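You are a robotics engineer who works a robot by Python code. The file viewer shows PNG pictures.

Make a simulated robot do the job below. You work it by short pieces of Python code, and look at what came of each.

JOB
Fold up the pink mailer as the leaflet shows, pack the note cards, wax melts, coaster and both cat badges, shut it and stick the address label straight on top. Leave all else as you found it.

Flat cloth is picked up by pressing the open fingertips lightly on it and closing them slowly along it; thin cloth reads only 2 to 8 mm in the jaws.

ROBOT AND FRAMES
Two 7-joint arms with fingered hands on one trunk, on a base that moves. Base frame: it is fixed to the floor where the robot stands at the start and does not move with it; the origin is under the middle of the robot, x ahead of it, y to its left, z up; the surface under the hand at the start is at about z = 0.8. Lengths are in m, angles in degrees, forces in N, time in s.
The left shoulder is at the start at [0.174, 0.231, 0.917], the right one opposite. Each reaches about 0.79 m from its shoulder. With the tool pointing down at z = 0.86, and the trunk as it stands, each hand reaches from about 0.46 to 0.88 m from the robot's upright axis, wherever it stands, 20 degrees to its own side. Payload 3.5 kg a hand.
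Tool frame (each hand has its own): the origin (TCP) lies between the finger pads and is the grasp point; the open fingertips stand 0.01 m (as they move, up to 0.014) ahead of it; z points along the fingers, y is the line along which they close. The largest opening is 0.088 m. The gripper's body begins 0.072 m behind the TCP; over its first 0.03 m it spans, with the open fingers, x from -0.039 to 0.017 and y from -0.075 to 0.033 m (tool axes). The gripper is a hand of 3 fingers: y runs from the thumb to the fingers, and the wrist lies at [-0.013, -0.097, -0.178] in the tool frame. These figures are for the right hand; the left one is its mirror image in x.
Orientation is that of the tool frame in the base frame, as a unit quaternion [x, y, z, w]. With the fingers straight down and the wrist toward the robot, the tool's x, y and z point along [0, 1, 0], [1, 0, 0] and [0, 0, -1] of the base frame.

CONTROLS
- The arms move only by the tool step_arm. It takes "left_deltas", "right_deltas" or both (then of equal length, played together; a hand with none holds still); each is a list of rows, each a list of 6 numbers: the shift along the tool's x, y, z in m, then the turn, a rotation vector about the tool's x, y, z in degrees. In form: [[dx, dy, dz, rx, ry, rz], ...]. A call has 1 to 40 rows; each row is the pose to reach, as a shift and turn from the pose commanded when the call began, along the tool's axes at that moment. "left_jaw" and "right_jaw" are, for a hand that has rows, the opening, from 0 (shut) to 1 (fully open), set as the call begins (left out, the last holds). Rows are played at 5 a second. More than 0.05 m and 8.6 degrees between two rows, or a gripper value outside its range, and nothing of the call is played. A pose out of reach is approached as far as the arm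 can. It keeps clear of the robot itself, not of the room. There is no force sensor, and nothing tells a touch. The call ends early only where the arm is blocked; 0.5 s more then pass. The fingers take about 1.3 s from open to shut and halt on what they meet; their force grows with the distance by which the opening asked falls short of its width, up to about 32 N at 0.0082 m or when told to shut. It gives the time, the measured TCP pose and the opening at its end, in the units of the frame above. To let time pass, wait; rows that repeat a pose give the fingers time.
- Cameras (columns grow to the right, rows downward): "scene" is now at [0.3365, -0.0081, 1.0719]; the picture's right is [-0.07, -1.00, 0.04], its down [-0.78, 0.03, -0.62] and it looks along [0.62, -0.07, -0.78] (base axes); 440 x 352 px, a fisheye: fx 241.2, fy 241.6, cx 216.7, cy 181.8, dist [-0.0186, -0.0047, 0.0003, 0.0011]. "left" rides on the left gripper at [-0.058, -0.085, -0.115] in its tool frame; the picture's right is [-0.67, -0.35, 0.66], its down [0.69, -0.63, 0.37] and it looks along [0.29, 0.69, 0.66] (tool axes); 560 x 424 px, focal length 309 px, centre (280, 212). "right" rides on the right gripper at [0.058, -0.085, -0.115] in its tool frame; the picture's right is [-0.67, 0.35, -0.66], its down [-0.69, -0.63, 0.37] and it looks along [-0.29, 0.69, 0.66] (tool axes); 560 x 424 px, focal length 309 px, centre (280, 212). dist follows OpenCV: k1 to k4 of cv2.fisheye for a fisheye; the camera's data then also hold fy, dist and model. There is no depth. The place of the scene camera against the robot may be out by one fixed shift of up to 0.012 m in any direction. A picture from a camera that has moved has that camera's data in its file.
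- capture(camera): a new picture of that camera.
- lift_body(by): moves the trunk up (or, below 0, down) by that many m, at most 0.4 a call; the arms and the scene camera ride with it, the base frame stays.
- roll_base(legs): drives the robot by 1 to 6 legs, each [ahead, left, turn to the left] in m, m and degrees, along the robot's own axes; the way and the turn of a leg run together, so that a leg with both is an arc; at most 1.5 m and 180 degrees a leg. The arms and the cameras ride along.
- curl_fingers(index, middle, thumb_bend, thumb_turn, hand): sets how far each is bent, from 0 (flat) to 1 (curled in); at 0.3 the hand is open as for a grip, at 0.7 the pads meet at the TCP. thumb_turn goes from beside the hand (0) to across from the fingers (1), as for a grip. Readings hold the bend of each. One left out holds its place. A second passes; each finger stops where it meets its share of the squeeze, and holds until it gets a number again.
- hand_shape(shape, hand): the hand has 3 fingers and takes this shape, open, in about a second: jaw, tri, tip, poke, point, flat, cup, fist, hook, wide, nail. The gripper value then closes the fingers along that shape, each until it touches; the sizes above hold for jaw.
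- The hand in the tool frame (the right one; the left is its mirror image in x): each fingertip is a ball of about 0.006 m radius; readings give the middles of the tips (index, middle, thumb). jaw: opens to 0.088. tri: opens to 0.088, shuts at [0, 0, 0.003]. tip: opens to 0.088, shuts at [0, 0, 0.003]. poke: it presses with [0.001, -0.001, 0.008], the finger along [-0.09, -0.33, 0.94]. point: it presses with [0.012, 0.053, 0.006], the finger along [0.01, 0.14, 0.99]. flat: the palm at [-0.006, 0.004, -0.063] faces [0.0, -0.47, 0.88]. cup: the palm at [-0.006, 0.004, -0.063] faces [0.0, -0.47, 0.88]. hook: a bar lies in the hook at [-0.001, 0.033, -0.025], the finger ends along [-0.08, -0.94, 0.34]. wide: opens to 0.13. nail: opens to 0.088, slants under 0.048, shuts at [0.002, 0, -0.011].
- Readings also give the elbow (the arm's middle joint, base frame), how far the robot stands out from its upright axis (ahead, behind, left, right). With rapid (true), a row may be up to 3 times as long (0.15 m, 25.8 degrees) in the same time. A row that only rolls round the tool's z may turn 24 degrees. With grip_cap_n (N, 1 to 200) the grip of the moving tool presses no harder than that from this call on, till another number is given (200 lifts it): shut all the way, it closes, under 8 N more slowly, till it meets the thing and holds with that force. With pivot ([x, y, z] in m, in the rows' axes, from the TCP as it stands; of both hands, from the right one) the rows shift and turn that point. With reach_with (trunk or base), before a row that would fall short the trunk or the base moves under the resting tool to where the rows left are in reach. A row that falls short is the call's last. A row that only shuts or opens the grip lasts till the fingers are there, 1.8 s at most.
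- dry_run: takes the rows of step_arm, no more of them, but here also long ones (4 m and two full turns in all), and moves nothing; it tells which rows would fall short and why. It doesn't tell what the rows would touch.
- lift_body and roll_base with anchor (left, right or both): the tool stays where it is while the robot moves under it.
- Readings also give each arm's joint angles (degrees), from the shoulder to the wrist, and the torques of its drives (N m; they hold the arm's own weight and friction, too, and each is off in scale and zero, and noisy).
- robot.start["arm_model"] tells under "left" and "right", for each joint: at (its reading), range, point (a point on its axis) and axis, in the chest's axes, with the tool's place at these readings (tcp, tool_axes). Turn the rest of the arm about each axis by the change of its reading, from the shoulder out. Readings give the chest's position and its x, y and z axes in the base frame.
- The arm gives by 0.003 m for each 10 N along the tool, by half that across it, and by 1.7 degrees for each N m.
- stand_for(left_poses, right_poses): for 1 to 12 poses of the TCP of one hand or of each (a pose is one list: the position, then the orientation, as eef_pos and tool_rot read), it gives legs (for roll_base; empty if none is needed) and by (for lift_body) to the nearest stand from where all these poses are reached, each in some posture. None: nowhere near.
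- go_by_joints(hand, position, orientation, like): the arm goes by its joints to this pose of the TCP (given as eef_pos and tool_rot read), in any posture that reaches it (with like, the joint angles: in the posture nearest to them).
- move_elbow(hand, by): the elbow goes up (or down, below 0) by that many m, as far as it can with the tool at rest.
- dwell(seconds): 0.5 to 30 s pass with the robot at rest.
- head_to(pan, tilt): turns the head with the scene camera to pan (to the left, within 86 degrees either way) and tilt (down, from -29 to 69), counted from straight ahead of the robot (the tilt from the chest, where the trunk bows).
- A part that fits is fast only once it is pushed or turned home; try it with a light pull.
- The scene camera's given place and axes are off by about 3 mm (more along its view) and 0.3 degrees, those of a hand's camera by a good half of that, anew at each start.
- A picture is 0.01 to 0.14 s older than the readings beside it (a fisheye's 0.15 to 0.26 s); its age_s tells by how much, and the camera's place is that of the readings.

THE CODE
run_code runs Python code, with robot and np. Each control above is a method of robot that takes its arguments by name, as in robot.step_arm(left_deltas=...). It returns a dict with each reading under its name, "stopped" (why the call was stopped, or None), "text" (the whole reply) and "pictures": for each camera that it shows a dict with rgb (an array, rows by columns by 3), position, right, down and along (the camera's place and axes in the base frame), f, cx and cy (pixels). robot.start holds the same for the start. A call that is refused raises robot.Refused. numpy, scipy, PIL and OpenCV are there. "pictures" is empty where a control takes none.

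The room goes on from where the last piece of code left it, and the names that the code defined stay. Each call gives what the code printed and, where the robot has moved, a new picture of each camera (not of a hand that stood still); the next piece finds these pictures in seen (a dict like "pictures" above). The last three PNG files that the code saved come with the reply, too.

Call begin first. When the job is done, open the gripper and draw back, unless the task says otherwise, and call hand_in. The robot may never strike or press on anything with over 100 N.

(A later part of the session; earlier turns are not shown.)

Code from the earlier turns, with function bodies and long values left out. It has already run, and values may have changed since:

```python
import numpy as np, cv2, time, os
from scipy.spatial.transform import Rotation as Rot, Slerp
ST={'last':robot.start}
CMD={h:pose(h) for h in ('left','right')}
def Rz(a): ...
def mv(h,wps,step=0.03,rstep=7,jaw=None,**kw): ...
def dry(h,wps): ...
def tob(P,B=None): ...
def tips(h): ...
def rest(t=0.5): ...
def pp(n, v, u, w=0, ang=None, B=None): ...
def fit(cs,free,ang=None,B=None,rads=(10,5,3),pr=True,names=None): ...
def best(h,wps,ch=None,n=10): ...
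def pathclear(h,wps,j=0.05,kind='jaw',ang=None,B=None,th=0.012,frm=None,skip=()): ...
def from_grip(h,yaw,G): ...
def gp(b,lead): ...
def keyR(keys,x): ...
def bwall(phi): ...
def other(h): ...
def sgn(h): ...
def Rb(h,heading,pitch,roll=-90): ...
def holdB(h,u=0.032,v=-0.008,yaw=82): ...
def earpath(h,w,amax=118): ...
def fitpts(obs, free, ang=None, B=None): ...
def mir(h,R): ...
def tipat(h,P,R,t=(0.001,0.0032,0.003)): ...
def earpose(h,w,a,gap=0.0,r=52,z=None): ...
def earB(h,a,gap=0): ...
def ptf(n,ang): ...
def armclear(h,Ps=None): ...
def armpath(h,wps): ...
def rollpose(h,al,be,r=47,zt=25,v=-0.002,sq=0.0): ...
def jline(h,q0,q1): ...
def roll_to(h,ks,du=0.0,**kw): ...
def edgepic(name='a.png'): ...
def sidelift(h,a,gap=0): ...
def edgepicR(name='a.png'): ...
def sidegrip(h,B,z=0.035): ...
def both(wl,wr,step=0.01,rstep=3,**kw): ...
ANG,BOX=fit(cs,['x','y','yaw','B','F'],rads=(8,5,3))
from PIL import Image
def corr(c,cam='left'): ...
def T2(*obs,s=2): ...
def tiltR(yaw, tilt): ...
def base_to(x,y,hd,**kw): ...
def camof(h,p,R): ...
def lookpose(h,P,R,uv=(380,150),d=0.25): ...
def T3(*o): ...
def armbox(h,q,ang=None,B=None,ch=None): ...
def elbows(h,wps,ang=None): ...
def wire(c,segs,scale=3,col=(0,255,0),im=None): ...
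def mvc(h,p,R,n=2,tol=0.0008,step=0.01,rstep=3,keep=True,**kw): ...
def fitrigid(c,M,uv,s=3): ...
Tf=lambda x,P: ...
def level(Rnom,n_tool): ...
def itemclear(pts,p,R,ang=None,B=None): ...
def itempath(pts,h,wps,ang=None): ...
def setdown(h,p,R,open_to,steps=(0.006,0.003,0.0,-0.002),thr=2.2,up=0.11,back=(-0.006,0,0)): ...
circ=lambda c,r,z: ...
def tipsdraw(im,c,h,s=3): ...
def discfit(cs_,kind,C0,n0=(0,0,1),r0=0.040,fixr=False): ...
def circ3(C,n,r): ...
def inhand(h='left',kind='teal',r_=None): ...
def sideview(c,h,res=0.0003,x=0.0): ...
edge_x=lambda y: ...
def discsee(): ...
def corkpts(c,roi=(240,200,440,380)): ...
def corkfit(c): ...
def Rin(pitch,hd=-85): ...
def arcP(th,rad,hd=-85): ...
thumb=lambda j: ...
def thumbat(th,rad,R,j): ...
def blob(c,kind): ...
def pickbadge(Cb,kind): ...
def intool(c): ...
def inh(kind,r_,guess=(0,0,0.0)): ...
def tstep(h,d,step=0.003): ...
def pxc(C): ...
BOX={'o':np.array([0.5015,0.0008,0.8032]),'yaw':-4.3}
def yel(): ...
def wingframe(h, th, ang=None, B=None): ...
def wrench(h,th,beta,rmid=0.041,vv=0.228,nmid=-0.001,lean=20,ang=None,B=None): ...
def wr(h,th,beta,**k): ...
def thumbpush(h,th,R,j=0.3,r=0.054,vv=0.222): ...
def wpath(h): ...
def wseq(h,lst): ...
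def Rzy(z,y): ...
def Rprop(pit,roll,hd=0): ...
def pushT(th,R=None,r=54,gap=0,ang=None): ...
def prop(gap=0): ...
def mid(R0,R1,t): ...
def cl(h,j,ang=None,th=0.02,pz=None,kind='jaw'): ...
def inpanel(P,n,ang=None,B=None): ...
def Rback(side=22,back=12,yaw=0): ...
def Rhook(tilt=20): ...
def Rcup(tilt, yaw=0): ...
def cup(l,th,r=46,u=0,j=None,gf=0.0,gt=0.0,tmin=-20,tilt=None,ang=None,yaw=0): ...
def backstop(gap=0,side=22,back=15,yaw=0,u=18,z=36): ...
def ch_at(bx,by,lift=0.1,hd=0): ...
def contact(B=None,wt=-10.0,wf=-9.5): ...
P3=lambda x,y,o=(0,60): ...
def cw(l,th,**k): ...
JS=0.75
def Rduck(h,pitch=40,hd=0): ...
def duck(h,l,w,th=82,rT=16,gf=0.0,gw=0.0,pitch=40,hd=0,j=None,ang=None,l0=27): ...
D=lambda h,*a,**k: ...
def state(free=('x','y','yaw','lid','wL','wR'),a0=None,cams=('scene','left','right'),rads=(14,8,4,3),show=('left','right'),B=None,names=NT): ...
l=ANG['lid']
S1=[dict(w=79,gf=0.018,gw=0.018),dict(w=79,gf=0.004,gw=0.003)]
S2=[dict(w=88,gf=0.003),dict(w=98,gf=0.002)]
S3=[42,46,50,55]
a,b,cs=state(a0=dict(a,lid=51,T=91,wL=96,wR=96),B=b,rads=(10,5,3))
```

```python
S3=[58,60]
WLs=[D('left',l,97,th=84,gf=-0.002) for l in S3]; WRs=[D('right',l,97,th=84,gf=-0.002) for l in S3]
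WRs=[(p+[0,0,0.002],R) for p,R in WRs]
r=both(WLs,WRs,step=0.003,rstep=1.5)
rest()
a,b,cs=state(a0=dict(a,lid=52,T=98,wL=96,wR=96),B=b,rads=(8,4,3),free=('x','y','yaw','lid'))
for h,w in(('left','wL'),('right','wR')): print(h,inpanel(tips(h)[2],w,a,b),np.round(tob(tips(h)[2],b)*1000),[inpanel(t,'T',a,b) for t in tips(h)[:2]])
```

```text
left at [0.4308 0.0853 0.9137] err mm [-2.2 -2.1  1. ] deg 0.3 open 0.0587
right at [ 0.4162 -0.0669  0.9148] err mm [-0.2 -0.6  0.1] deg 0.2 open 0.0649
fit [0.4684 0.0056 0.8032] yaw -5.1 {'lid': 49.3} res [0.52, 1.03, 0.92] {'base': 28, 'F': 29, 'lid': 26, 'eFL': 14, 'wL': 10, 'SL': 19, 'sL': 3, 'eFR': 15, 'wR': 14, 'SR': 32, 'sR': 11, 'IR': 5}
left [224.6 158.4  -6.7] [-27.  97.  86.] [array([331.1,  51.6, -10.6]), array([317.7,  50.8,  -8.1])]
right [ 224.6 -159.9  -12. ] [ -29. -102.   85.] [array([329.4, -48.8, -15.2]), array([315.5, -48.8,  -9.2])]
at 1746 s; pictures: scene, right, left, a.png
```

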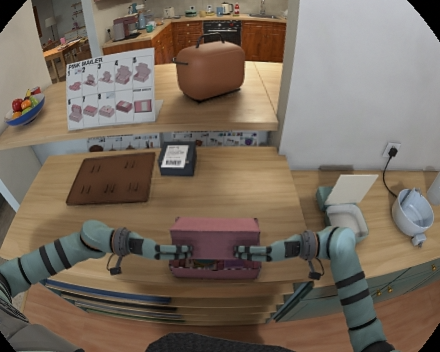

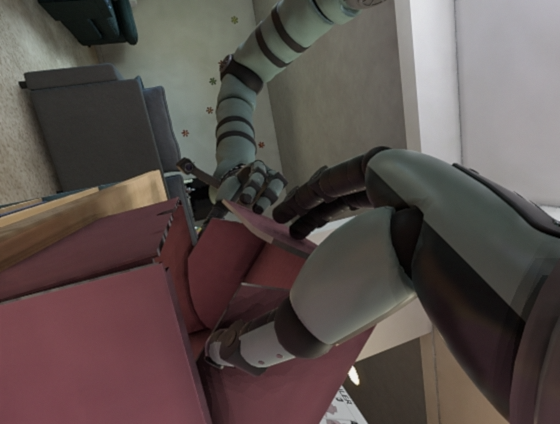

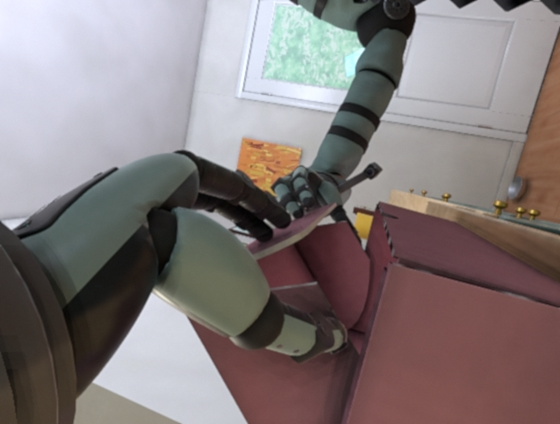

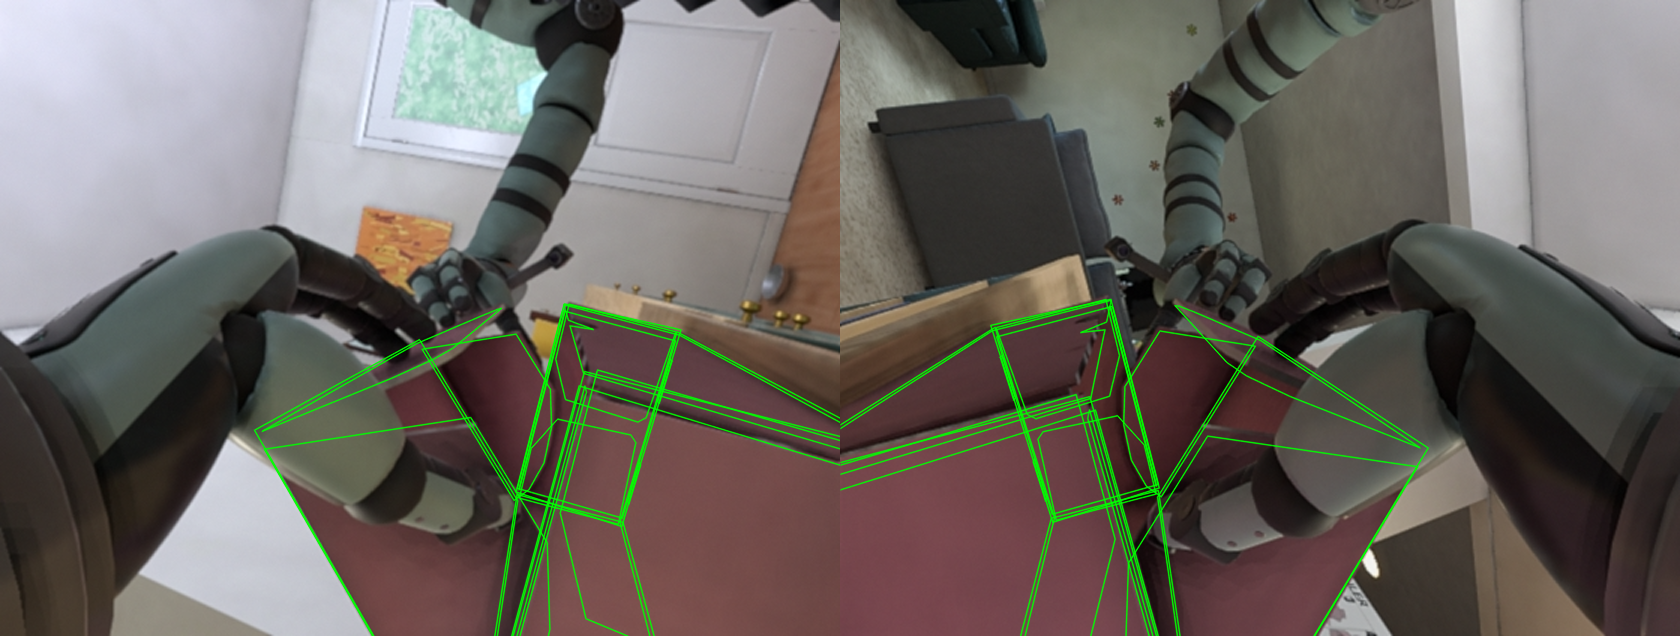

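```python
BOX.update(b); ANG.update(a); ANG['T']=98; ANG['wL']=ANG['wR']=89
def vee(h,l,u=72,gap=0.0,pitch=40,roll=0,j=None,ang=None,dv=0.0):
    j=JS if j is None else j; s=1 if h=='left' else -1; V=Rz(BOX['yaw']); an=dict(ang or ANG,lid=l)
    R=Rot.from_rotvec(V.apply([0,1,0])*np.radians(-roll))*Rduck(h,pitch); ty=0.006+0.044*j
    C=pp('lid',277,s*u,-1.5,an); upv=Rot.from_rotvec(V.apply([0,1,0])*np.radians(-roll)).apply([0,0,1])
    return C+upv*(0.005+gap)+V.apply([dv,0,0])-R.apply([s*0.002,ty,0.003]),R
for l in(49,62): cl('left',JS,dict(ANG,lid=l,T=85),0.02,vee('left',l))
p,R=CMD['left']; V=Rz(BOX['yaw'])
WL=[(p+V.apply([-0.006,0.016,0.010]),R),(p+V.apply([-0.004,0.024,0.040]),mid(R,vee('left',49)[1],0.5)),vee('left',48,gap=0.016)]
pathclear('left',WL,JS,th=0.015); print(dry('left',WL).split('\n')[0])
r=mv('left',WL,step=0.012,rstep=6)
a,b,cs=state(a0=dict(ANG,T=94),rads=(10,5,3),free=('x','y','yaw','lid'))
```

```text
left indextip/T:1 middletip/lid:1 middletip/T:1 indextip/lid:1 middle/T:12 index/T:12 middle/lid:12 index/lid:12 thumbtip/wL:17
left middletip/lid:0 indextip/T:1 indextip/lid:1 middletip/T:1 index/lid:12 middle/lid:12 middle/T:12 index/T:12 thumbtip/SL:14 thumbtip/sL:14 thumbtip/wL:17 thumbtip/eFL:18 thumbtip/IL:19 middletip/wL:20
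left n=12 thumbtip/wL:3@0 middletip/T:4@0 thumbtip/sL:8@0 thumbtip/SL:8@0 indextip/T:9@0 thumbtip/IL:10@0 middletip/lid:12@9 thumbtip/eFL:13@0 thumb/wL:14@0
every row is in reach
left at [0.4546 0.1043 0.9652] err mm [-0.6 -2.2  0.7] deg 0.3 open 0.067
fit [0.4697 0.0059 0.8032] yaw -4.4 {'lid': 47.7} res [0.59, 0.27, 0.85] {'base': 22, 'F': 20, 'lid': 48, 'eFL': 16, 'wL': 17, 'SL': 23, 'sL': 7, 'eFR': 10, 'wR': 13, 'SR': 23, 'sR': 9, 'IR': 1}
at 1748 s; pictures: scene, left, a.png
```

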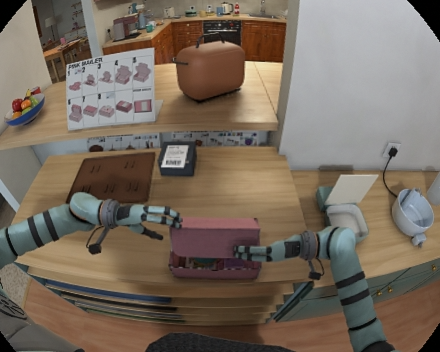

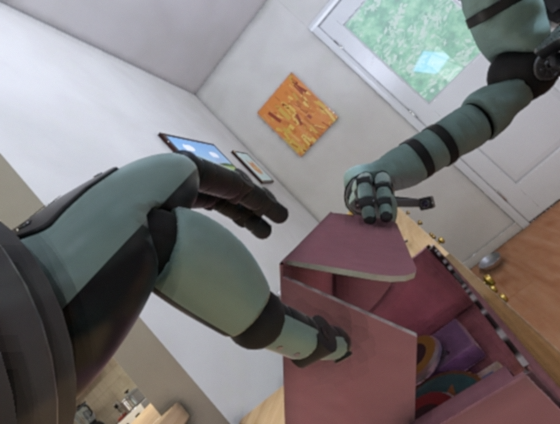

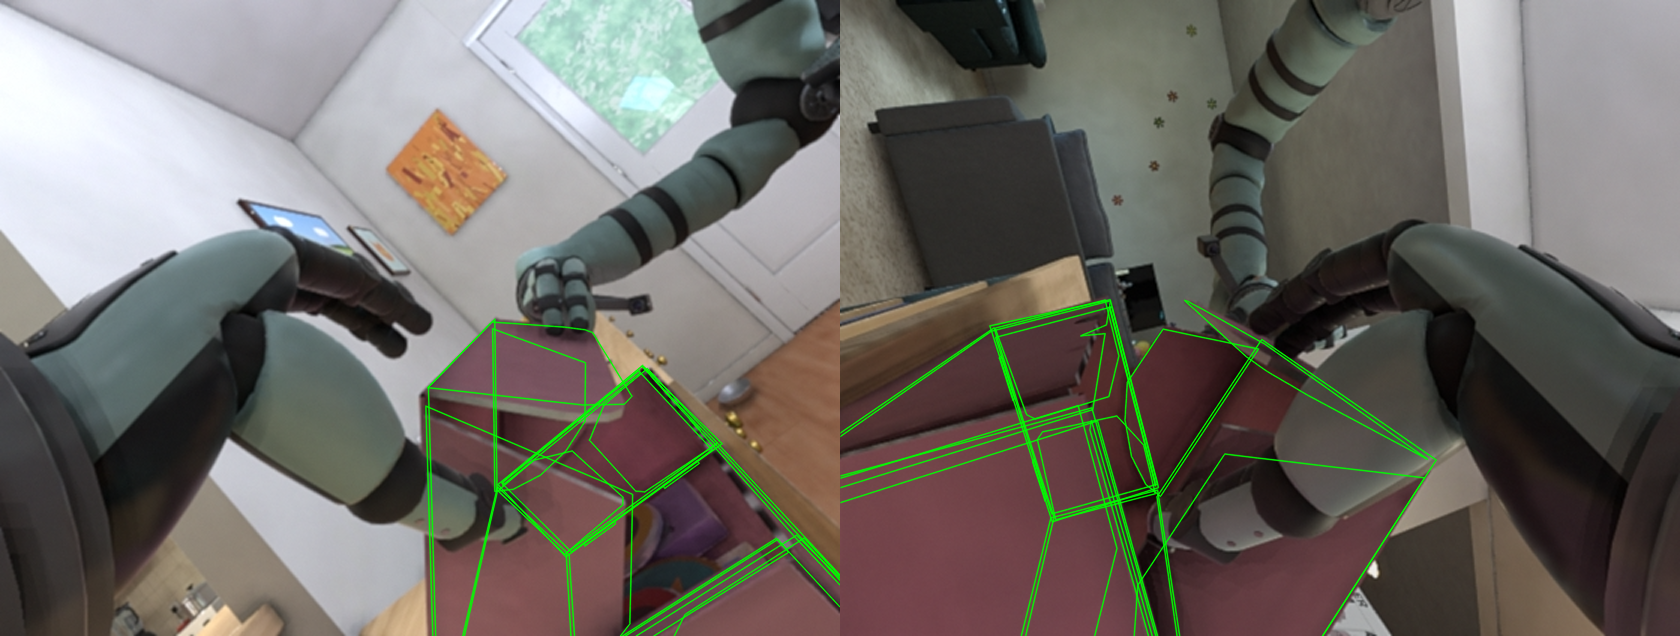

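```python
BOX.update(b); ANG.update(a); V=Rz(BOX['yaw'])
OFFL=np.array([0.0,0.001,-0.001])
def veeL(l,**k): p,R=vee('left',l,**k); return p+OFFL,R
r=mv('left',[veeL(48,gap=0.0,dv=0.001),veeL(52,dv=0.001)],step=0.004)
p,R=CMD['right']
WR=[(p+V.apply([-0.006,-0.016,0.010]),R),(p+V.apply([-0.004,-0.024,0.040]),mid(R,vee('right',49)[1],0.5)),vee('right',51,gap=0.016)]
print(dry('right',WR).split('\n')[0])
r=mv('right',WR,step=0.012,rstep=6)
a,b,cs=state(a0=dict(ANG,T=84,lid=51),rads=(10,5,3),free=('x','y','yaw','lid'))
```

```text
left at [0.4484 0.1071 0.942 ] err mm [-1.3 -1.   1.3] deg 0.2 open 0.0671
every row is in reach
right at [ 0.4371 -0.0908  0.9583] err mm [ 1.9  0.3 -1.1] deg 0.3 open 0.0658
fit [0.4706 0.0061 0.8032] yaw -5.5 {'lid': 51.0} res [0.64, 0.37, 0.29] {'base': 23, 'F': 20, 'lid': 32, 'eFL': 7, 'wL': 9, 'SL': 16, 'sL': 10, 'eFR': 15, 'wR': 11, 'SR': 38, 'sR': 21, 'IR': 5}
at 1752 s; pictures: scene, right, left, a.png
```

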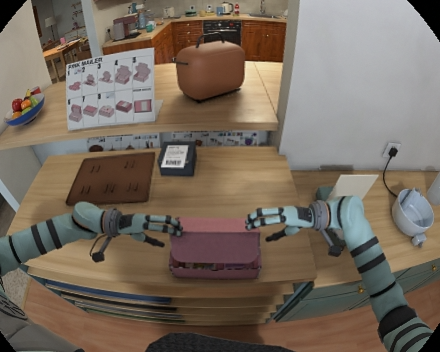

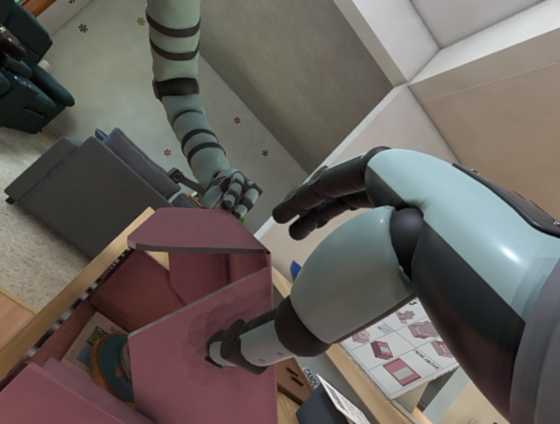

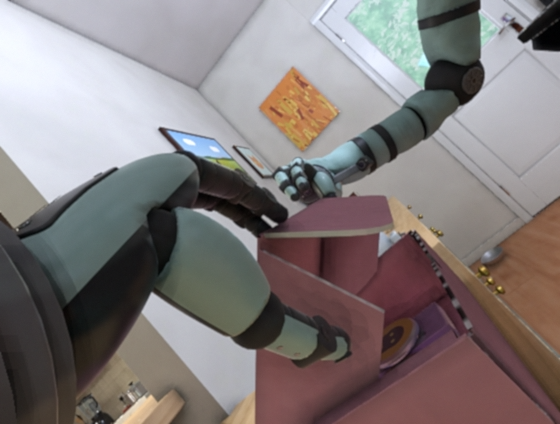

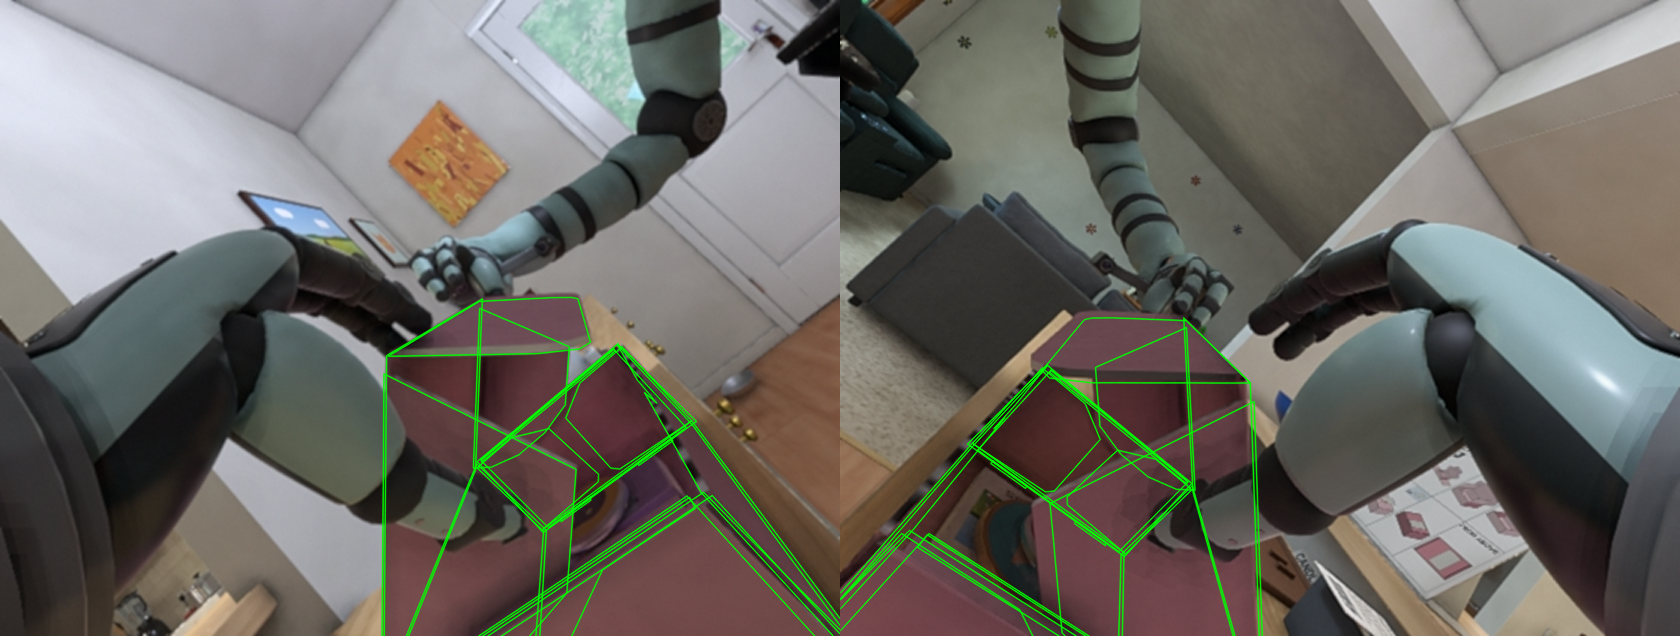

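```python
BOX.update(b); ANG.update(a); ANG['T']=82; V=Rz(BOX['yaw'])
p,R=CMD['right']; mv('right',(p+[-0.01,-0.06,0.01],R),step=0.015,quiet=True)
print([inpanel(t,'lid') for t in tips('left')[:2]])
r=mv('left',[veeL(l,dv=0.001) for l in(55,58,61,63)],step=0.004)
rest(8)
a,b,cs=state(a0=dict(ANG,lid=62),rads=(10,5,3),free=('x','y','yaw','lid','wL','wR'))
Image.open('a.png').save('b.png')
r=mv('left',[veeL(l,dv=0.001,gap=g) for l,g in((60,0.002),(56,0.004),(52,0.006),(49,0.008))],step=0.004)
rest(1)
a,b,cs=state(a0=dict(a,lid=55),B=b,rads=(14,8,4,3),free=('x','y','yaw','lid'))
```

```text
[array([287.7,  70.5,   3.4]), array([277.2,  70.8,  -6. ])]
left at [0.4364 0.1087 0.921 ] err mm [-0.9 -1.4  1.2] deg 0.3 open 0.0673
fit [0.4693 0.0056 0.8032] yaw -5.4 {'lid': 60.9, 'wL': 81.9, 'wR': 79.8} res [0.49, 0.22, 0.64] {'base': 27, 'F': 32, 'B': 51, 'lid': 93, 'eFL': 6, 'eBL': 5, 'wL': 24, 'SL': 20, 'sL': 13, 'IL': 3, 'eFR': 17, 'eBR': 2, 'wR': 32, 'SR': 43, 'sR': 21}
left at [0.4562 0.1076 0.9537] err mm [-1.2 -0.6 -0.1] deg 0.3 open 0.0668
fit [0.47   0.0056 0.8032] yaw -5.9 {'lid': 52.4} res [0.69, 0.19, 0.62] {'base': 25, 'F': 18, 'lid': 61, 'eFL': 5, 'wL': 12, 'SL': 9, 'sL': 4, 'eFR': 11, 'wR': 24, 'SR': 18, 'sR': 13, 'IR': 3}
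at 1767 s; pictures: scene, right, left, b.png, a.png
```

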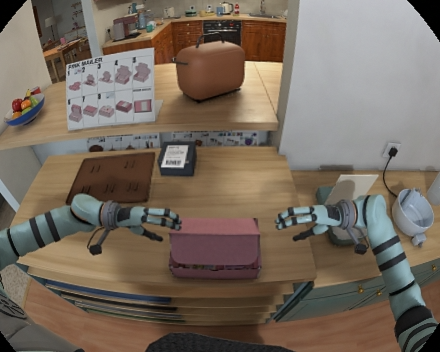

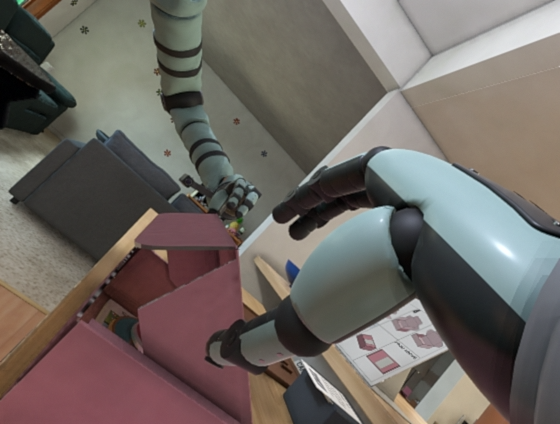

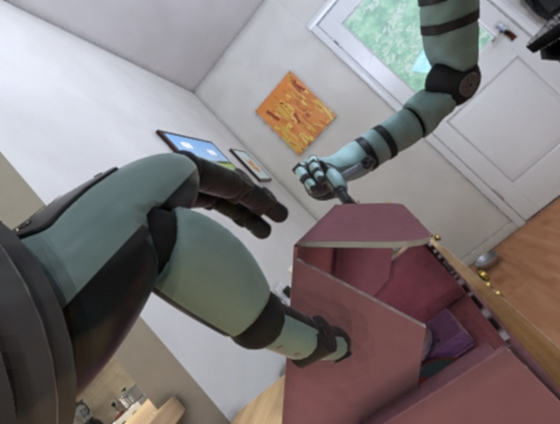

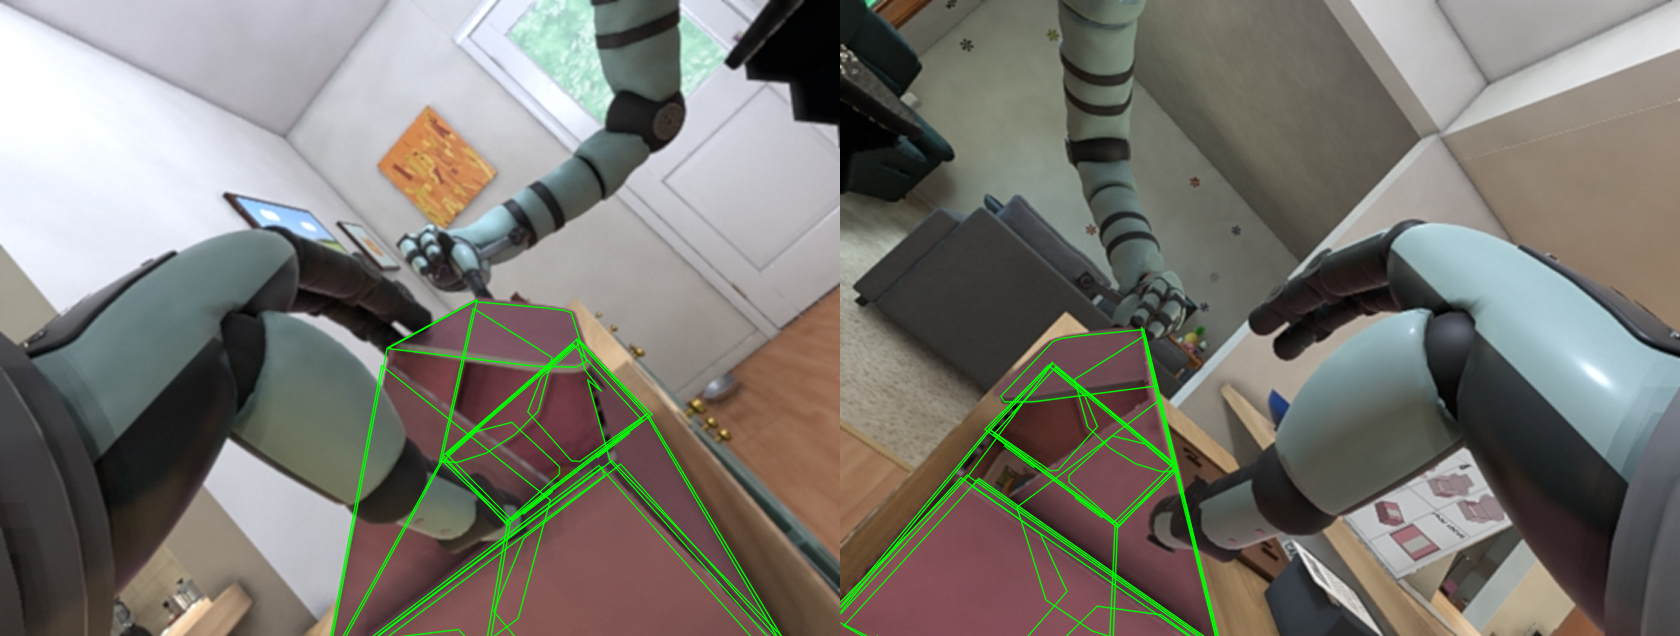

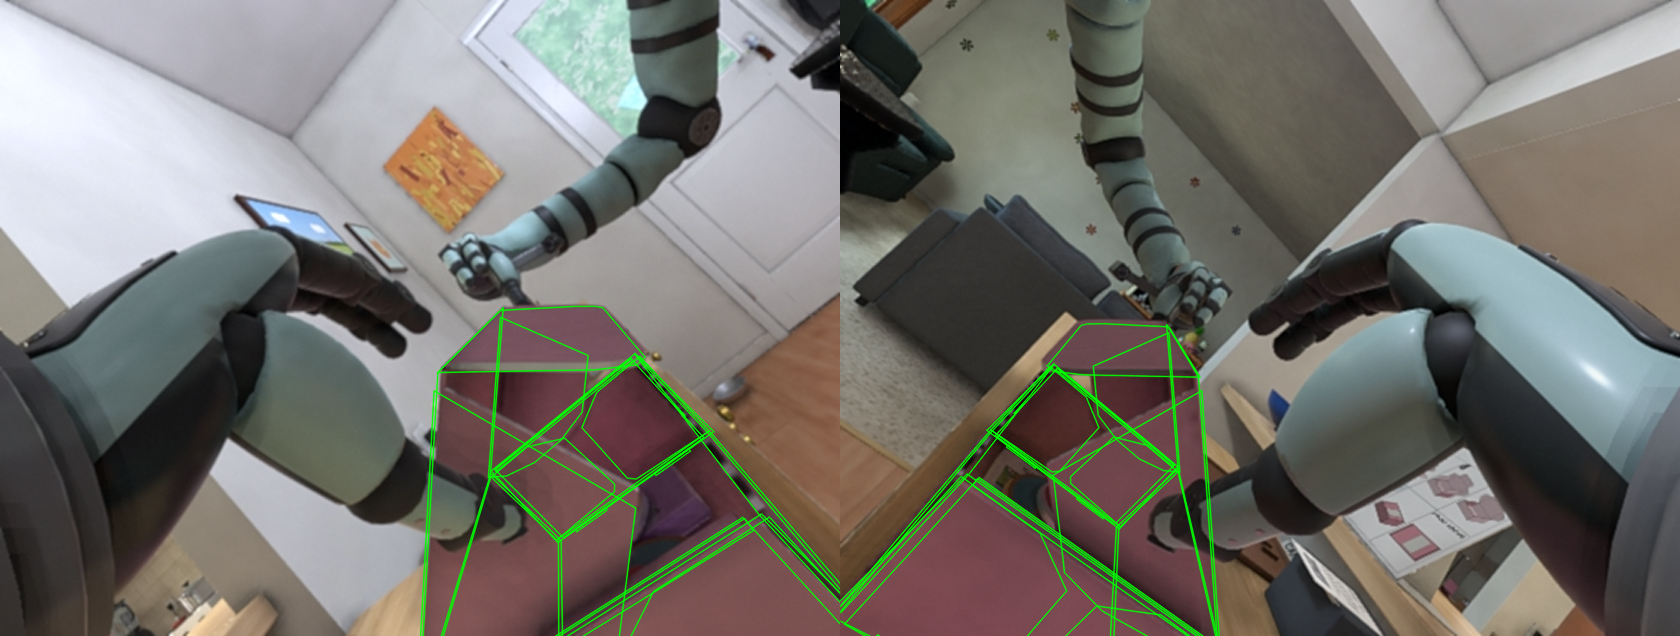

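```python
BOX.update(b); ANG.update(a); ANG['lid']=51.5; ANG['wL']=ANG['wR']=88; V=Rz(BOX['yaw'])
def slotT(th,beta=22,rmid=0.031,u=-74,pitch=14,nmid=-0.0015,ang=None):
    an=dict(ang or ANG,T=th); RT,_=ptf('T',an); eT,nI=V.apply(RT[:,0]),V.apply(RT[:,2]); O=pp('T',277,u,0,an); b_=np.radians(beta)
    y=-np.cos(b_)*eT-np.sin(b_)*nI; z=V.apply([0,1,0]); p_=np.radians(pitch); z2=np.cos(p_)*z+np.sin(p_)*eT
    y=y-z2*(y@z2); y/=np.linalg.norm(y); R=Rot.from_matrix(np.c_[np.cross(y,z2),y,z2])
    return O+eT*rmid+nI*nmid-R.apply([0,0,0.003]),R,an
for j in(0.35,0.45):
 for beta in(22,28,34):
  for th in(82,45):
    p,R,an=slotT(th,beta); ty=0.006+0.044*j
    print(j,beta,th,np.round(p,3),'wrist',np.round(p+R.apply([-0.013,-0.097,-0.178]),2),inpanel(p+R.apply([0,-ty,0.002]),'T',an),inpanel(p+R.apply([0.005,ty,0.003]),'T',an),inpanel(p+R.apply([-0.009,ty,0.003]),'T',an),end=' '); cl('right',j,an,0.012,(p,R))
print(best('right',[slotT(t,28)[:2] for t in(82,65,45)])); print(ST['last']['right_joint angles'])
```

```text
0.35 22 82 [ 0.413 -0.066  0.946] wrist [ 0.39 -0.26  0.88] [326.9 -79.7   6.7] [290.7 -69.7 -14.3] [285.5 -68.4  -1.4] right middletip/T:-7 middle/T:-4 middle/lid:-4 middletip/lid:-4 thumbtip/T:1 thumb/T:1 indextip/T:5 index/T:8 index/lid:8 middle/wR:9 indextip/lid:9
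0.35 22 45 [ 0.406 -0.065  0.964] wrist [ 0.35 -0.25  0.91] [326.9 -79.7   6.7] [290.7 -69.7 -14.3] [285.5 -68.4  -1.4] right middletip/T:-7 middle/lid:-4 middle/T:-4 middletip/lid:-4 thumbtip/T:1 thumb/T:1 middle/wR:5 indextip/T:5 index/T:8 index/lid:8 indextip/lid:9
0.35 28 82 [ 0.413 -0.066  0.946] wrist [ 0.4  -0.26  0.88] [326.  -79.5   8.8] [292.1 -70.  -16.2] [285.6 -68.4  -3.9] right middletip/T:-5 middletip/lid:-2 middle/T:-1 middle/lid:-1 thumbtip/T:3 thumb/T:3 indextip/T:7 thumb/wR:10 index/T:11 middle/wR:11 index/lid:11 indextip/lid:12
0.35 28 45 [ 0.406 -0.065  0.964] wrist [ 0.36 -0.25  0.9 ] [326.  -79.5   8.8] [292.1 -70.  -16.2] [285.6 -68.4  -3.9] right middletip/T:-5 middletip/lid:-2 middle/lid:-1 middle/T:-1 thumbtip/T:3 thumb/T:3 indextip/T:7 middle/wR:8 index/T:11 index/lid:11 indextip/lid:12
0.35 34 82 [ 0.413 -0.066  0.946] wrist [ 0.42 -0.26  0.88] [324.8 -79.2  10.7] [293.7 -70.4 -17.8] [286.  -68.5  -6.3] right middletip/T:-3 middletip/lid:1 middle/T:2 middle/lid:2 thumbtip/T:5 thumb/T:5 thumb/wR:8 indextip/T:9
0.35 34 45 [ 0.406 -0.065  0.964] wrist [ 0.36 -0.25  0.9 ] [324.8 -79.2  10.7] [293.7 -70.4 -17.8] [286.  -68.5  -6.3] right middletip/T:-3 middletip/lid:1 middle/lid:2 middle/T:2 thumbtip/T:5 thumb/T:5 indextip/T:9 middle/wR:11
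0.45 22 82 [ 0.413 -0.066  0.946] wrist [ 0.39 -0.26  0.88] [330.9 -80.7   8.4] [286.8 -68.7 -16. ] [281.5 -67.4  -3.1] right middletip/T:-6 middletip/lid:-4 middle/T:-0 middle/lid:-0 thumbtip/T:2 thumb/T:3 indextip/T:7 indextip/lid:9 index/T:10 index/lid:10 middle/wR:11
0.45 22 45 [ 0.406 -0.065  0.964] wrist [ 0.35 -0.25  0.91] [330.9 -80.7   8.4] [286.8 -68.7 -16. ] [281.5 -67.4  -3.1] right middletip/T:-6 middletip/lid:-4 middle/lid:-1 middle/T:-0 thumbtip/T:2 thumb/T:3 indextip/T:7 middle/wR:8 indextip/lid:9 index/lid:10 index/T:10
0.45 28 82 [ 0.413 -0.066  0.946] wrist [ 0.4  -0.26  0.88] [329.7 -80.4  10.9] [288.4 -69.1 -18.3] [281.8 -67.5  -6. ] right middletip/T:-3 middletip/lid:-1 middle/T:2 middle/lid:2 thumbtip/T:5 thumb/T:5 indextip/T:9 thumb/wR:10
0.45 28 45 [ 0.406 -0.065  0.964] wrist [ 0.36 -0.25  0.9 ] [329.7 -80.4  10.9] [288.4 -69.1 -18.3] [281.8 -67.5  -6. ] right middletip/T:-3 middletip/lid:-1 middle/lid:2 middle/T:2 thumbtip/T:5 thumb/T:5 indextip/T:9 middle/wR:10
0.45 34 82 [ 0.413 -0.066  0.946] wrist [ 0.42 -0.26  0.88] [328.3 -80.1  13.2] [290.2 -69.6 -20.3] [282.5 -67.6  -8.8] right middletip/T:-0 middletip/lid:2 middle/T:5 middle/lid:5 thumbtip/T:7 thumb/T:7 thumb/wR:7 indextip/T:11
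0.45 34 45 [ 0.406 -0.065  0.964] wrist [ 0.36 -0.25  0.9 ] [328.3 -80.1  13.2] [290.2 -69.6 -20.3] [282.5 -67.6  -8.8] right middletip/T:-0 middletip/lid:2 middle/lid:5 middle/T:5 thumbtip/T:7 thumb/T:7 indextip/T:11
[(np.float64(51.20421641200596), array([ 45.,  35., -72.,  76., -10.,  78.,  46.]), array([ 43.,  44., -73.,  93.,  11.,  52.,  77.]), 52), (np.float64(46.299935766816475), array([  62.,   37., -101.,   76., -114.,  -88., -103.]), array([  61.,   45., -100.,   93., -110.,  -66.,  -90.]), 66), (np.float64(15.531973712815173), array([  20.,   -7.,    5.,   74.,  146., -116.,  -27.]), array([ 10.,  -2.,  -5.,  91., 131., -87.,   0.]), 87)]
[29.8, 31.0, -20.0, 88.5, 149.5, -91.9, -50.9]
at 1767 s; pictures: none, as the robot has not moved
```

```python
JT=0.45
def sT(th,beta,**k): return slotT(th,beta,**{'nmid':-0.004,'rmid':0.033,'pitch':16,**k})[:2]
for be in(42,30,22):
    p,R=sT(82,be); cl('right',JT,ANG,0.014,(p,R))
p1,R1=sT(82,42)
WR=[(p1-R1.apply([0,0,0.075])+[0,0,0.01],R1),(p1-R1.apply([0,0,0.045]),R1),(p1,R1)]
roll=[sT(82,24),sT(70,20),sT(58,20),sT(46,20)]
pathclear('right',WR,JT,th=0.03); print(dry('right',WR+roll).split('\n')[0]); elbows('right',WR+roll)
for p,R in WR+roll: print(np.round(p+R.apply([-0.013,-0.097,-0.178]),3),np.round(p+R.apply([0.0615,-0.093,-0.123]),3))
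```

```text
right middletip/T:6 thumb/wR:6 thumbtip/T:7 thumb/T:7 middletip/lid:9 middle/lid:11 middle/T:11 thumbtip/wR:11
right middletip/T:1 middletip/lid:3 thumbtip/T:3 thumb/T:4 middle/T:5 middle/lid:5 thumb/wR:12 indextip/T:13
right middletip/T:-3 middletip/lid:-2 thumbtip/T:-0 middle/T:0 middle/lid:0 thumb/T:1 indextip/T:10 indextip/lid:12 index/T:12 index/lid:12 middle/wR:13
right n=17 middletip/T:6@14 middletip/lid:6@13 thumb/wR:6@16 thumbtip/wR:7@15 thumbtip/T:7@16 thumb/T:7@16 middle/lid:11@16 middle/T:11@16 middletip/wR:13@12 indextip/T:16@14 indextip/lid:18@12 middle/wR:19@14 index/T:21@16 index/lid:22@14 indextip/wR:25@12 index/wR:29@14
right hand would fall short: row 1 (row 1: joint 5 at its end (1 is at the shoulder); short by 0.001 m and 3.0 degrees; another posture of the arm reaches the last pose; with reach_with the robot looks for a place from which the rows are in reach)
right elbow zmin 0.903 end [ 0.07 -0.22  0.9 ] margin 1 err 0.016 [ 10.   1.  -7.  94. 127. -84.   8.] ('table', 32) ('SR', 99)
[ 0.44  -0.33   0.905] [ 0.36  -0.282  0.91 ]
[ 0.436 -0.301  0.89 ] [ 0.357 -0.253  0.895]
[ 0.431 -0.257  0.882] [ 0.352 -0.209  0.887]
[ 0.401 -0.259  0.887] [ 0.329 -0.207  0.914]
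[ 0.379 -0.258  0.896] [ 0.318 -0.205  0.942]
[ 0.365 -0.257  0.905] [ 0.316 -0.205  0.964]
[ 0.354 -0.256  0.917] [ 0.318 -0.205  0.986]
at 1767 s; pictures: scene
```

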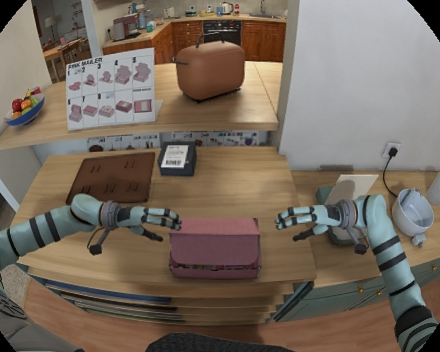

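```python
def slotT(h,th,beta=22,rmid=0.033,u=74,pitch=16,nmid=-0.004,ang=None):
    s=1 if h=='left' else -1; V=Rz(BOX['yaw'])
    an=dict(ang or ANG,T=th); RT,_=ptf('T',an); eT,nI=V.apply(RT[:,0]),V.apply(RT[:,2]); O=pp('T',277,s*u,0,an); b_=np.radians(beta)
    y=-np.cos(b_)*eT-np.sin(b_)*nI; z=V.apply([0,-s,0]); p_=np.radians(pitch); z2=np.cos(p_)*z+np.sin(p_)*eT
    y=y-z2*(y@z2); y/=np.linalg.norm(y); R=Rot.from_matrix(np.c_[np.cross(y,z2),y,z2])
    return O+eT*rmid+nI*nmid-R.apply([0,0,0.003]),R
sT=lambda th,be,**k:slotT('left',th,be,**k)
p1,R1=sT(82,40)
p0,R0_=CMD['left']
WL=[(p0+[0,0.06,0.015],R0_),(p1-R1.apply([0,0,0.075])+[0,0,0.01],R1),(p1-R1.apply([0,0,0.045]),R1),(p1,R1)]
roll=[sT(82,24),sT(70,20),sT(58,20),sT(46,20)]
pathclear('left',WL,JT,th=0.02); print(dry('left',WL+roll).split('\n')[0]); elbows('left',WL+roll)
for p,R in WL+roll: print(np.round(p+R.apply([0.013,-0.097,-0.178]),3),np.round(p+R.apply([-0.0615,-0.093,-0.123]),3))
```

```text
left n=25 indextip/T:1@0 indextip/lid:1@0 middletip/T:5@22 middletip/lid:5@21 thumbtip/T:7@24 thumb/T:7@24 thumb/wL:7@24 thumbtip/wL:8@23 middletip/wL:9@1 indextip/wL:10@0 middle/lid:10@24 middle/T:10@24 index/lid:15@0 index/T:15@0 middle/wL:18@22
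every row is in reach
left elbow zmin 1.008 end [0.27 0.49 1.06] margin 34 err 0.000 [ 10.  65. -48. 110.  11.  49.  79.] ('table', 32) ('SL', 106)
[0.489 0.365 1.009] [0.411 0.327 0.977]
[0.505 0.342 0.905] [0.418 0.31  0.913]
[0.496 0.314 0.89 ] [0.409 0.282 0.897]
[0.482 0.272 0.882] [0.395 0.24  0.889]
[0.456 0.279 0.887] [0.375 0.242 0.914]
[0.434 0.282 0.896] [0.364 0.243 0.942]
[0.421 0.284 0.905] [0.362 0.243 0.964]
[0.409 0.285 0.917] [0.363 0.243 0.986]
at 1767 s; pictures: scene
```

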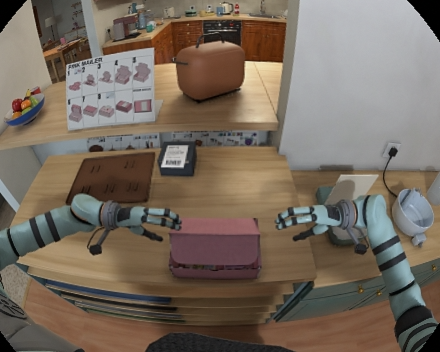

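```python
r=mv('left',WL[:1],step=0.015)
r=mv('left',WL[1:3],step=0.015,rstep=5,jaw=JT)
rest()
a,b,cs=state(a0=ANG,rads=(8,4,3),free=('x','y','yaw','lid'))
```

```text
left at [0.4555 0.1669 0.9717] err mm [-1.9 -1.3  2.9] deg 0.3 open 0.0668
left at [0.4405 0.1296 0.9558] err mm [0.7 0.1 1. ] deg 0.1 open 0.0387
fit [0.4677 0.0069 0.8032] yaw -4.3 {'lid': 52.2} res [0.47, 0.58, 0.7] {'base': 3, 'F': 18, 'lid': 23, 'eFL': 7, 'wL': 13, 'SL': 14, 'sL': 10, 'eFR': 14, 'wR': 25, 'SR': 35, 'sR': 14, 'IR': 5}
at 1772 s; pictures: scene, left, a.png
```

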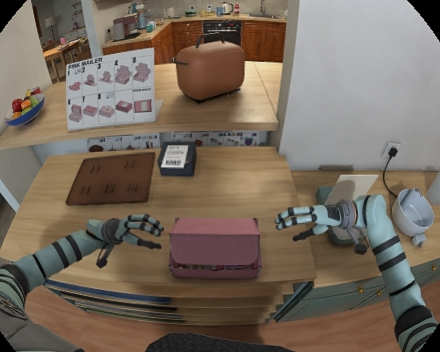

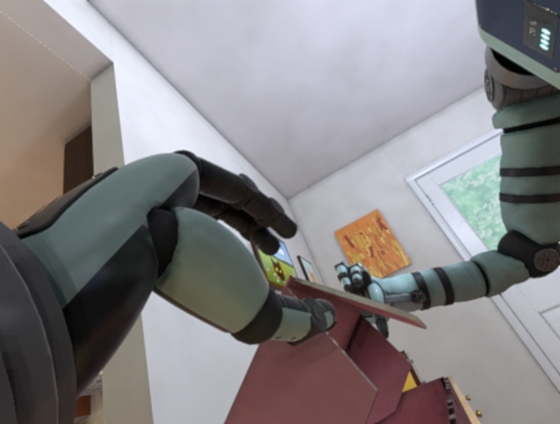

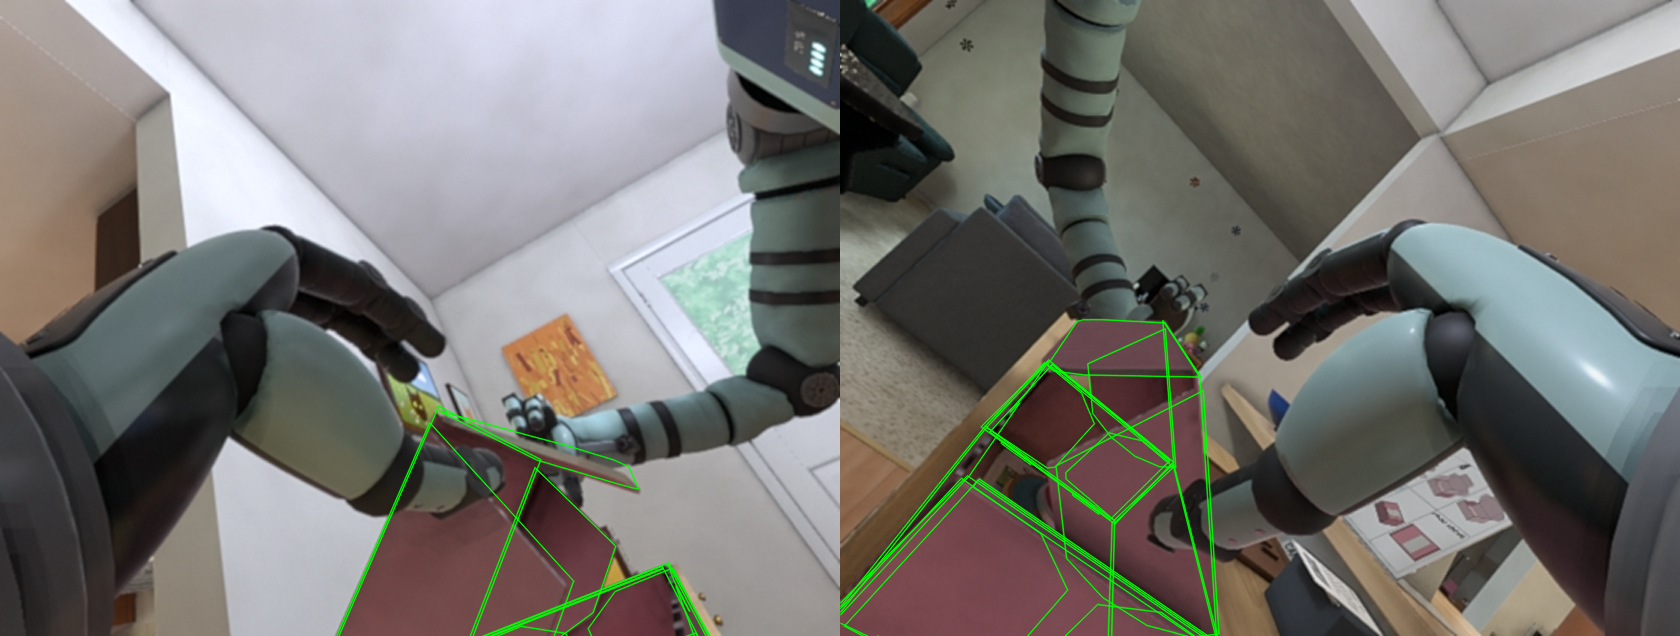

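```python
ANG['lid']=52.3; BOX['o'][:2]=[0.469,0.0062]; BOX['yaw']=-5.0
r=mv('left',[sT(82,40)],step=0.008)
r=mv('left',[sT(82,24),sT(70,20),sT(58,20),sT(46,20)],step=0.004,rstep=3)
rest(1)
a,b,cs=state(a0=dict(ANG,T=50),rads=(10,5,3),free=('x','y','yaw','lid'))
```

```text
left at [0.4216 0.0852 0.9458] err mm [-1.1 -2.2  0.7] deg 0.1 open 0.0387
left at [0.4161 0.0876 0.9656] err mm [-0.5 -0.4  1.5] deg 0.2 open 0.0395
fit [0.4679 0.0064 0.8032] yaw -5.3 {'lid': 52.9} res [0.51, 0.3, 1.56] {'base': 4, 'F': 16, 'lid': 50, 'eFL': 5, 'wL': 9, 'SL': 6, 'sL': 1, 'eFR': 19, 'wR': 26, 'SR': 37, 'sR': 19, 'IR': 5}
at 1779 s; pictures: scene, left, a.png
```

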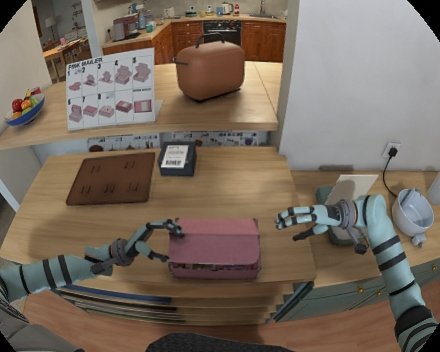

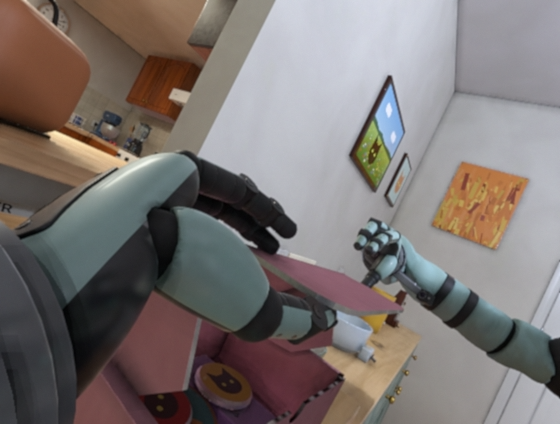

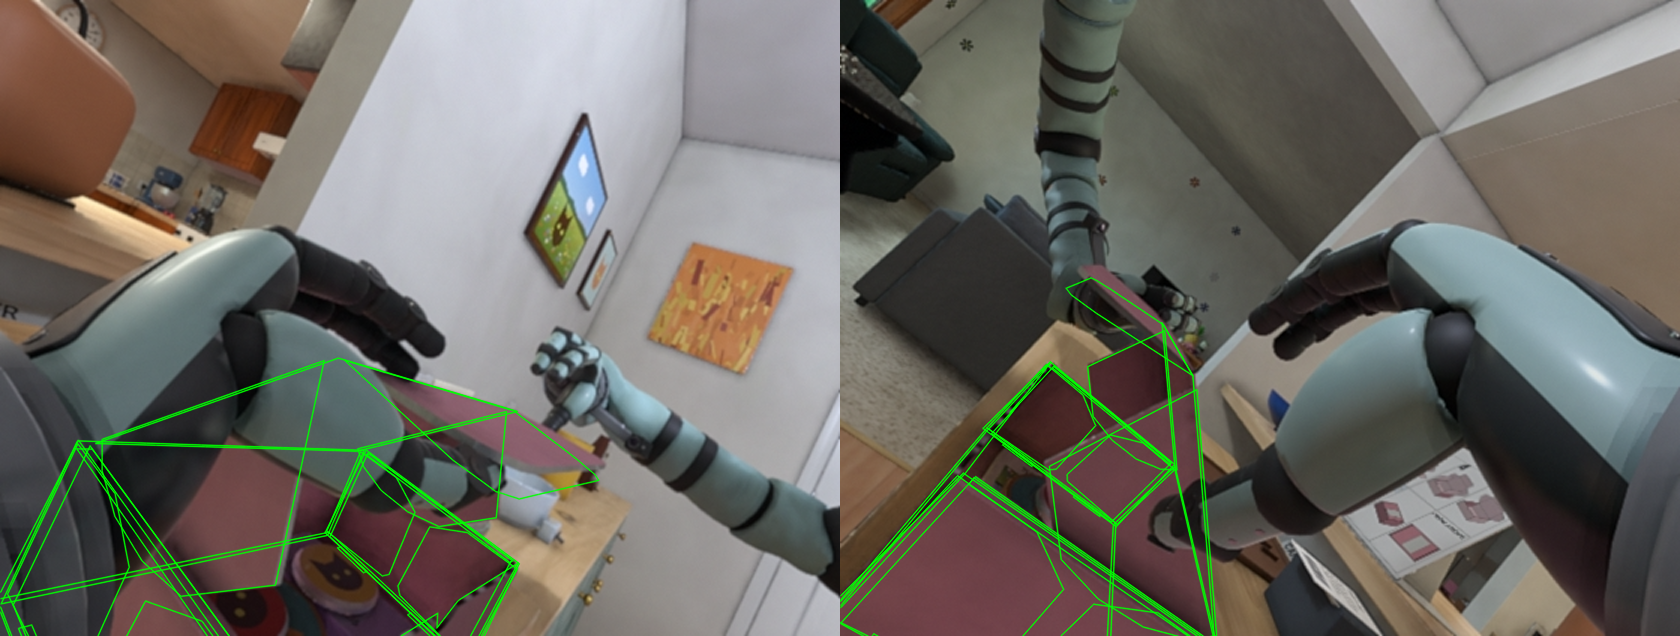

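```python
rest(2)
p,R=sT(56,40)
r=mv('left',[sT(50,30),(p,R)],step=0.004,rstep=3)
r=mv('left',[(p-R.apply([0,0,0.05]),R),(p-R.apply([0,0,0.10])+[0,0,0.02],R)],step=0.012)
rest(1)
a,b,cs=state(a0=dict(ANG,T=60),rads=(10,5,3),free=('x','y','yaw','lid'))
a2,b2=fit(cs[1:],['T'],ang=a,B=b,rads=(14,7,3),names=['T'])
```

```text
left at [0.4169 0.087  0.9578] err mm [-0.1 -0.9 -0.7] deg 0.1 open 0.0389
left at [0.4529 0.1805 0.988 ] err mm [ 0.9 -0.9  2.6] deg 0.4 open 0.0389
fit [0.4662 0.0065 0.8032] yaw -5.4 {'lid': 50.8} res [0.49, 0.63, 0.39] {'base': 2, 'F': 16, 'lid': 32, 'eFL': 9, 'wL': 16, 'SL': 9, 'sL': 3, 'eFR': 10, 'wR': 27, 'SR': 24, 'sR': 17, 'IR': 2}
fit [0.4662 0.0065 0.8032] yaw -5.4 {'T': 51.1} res [1.62, 0.41] {'T': 31}
at 1787 s; pictures: scene, left, a.png
```

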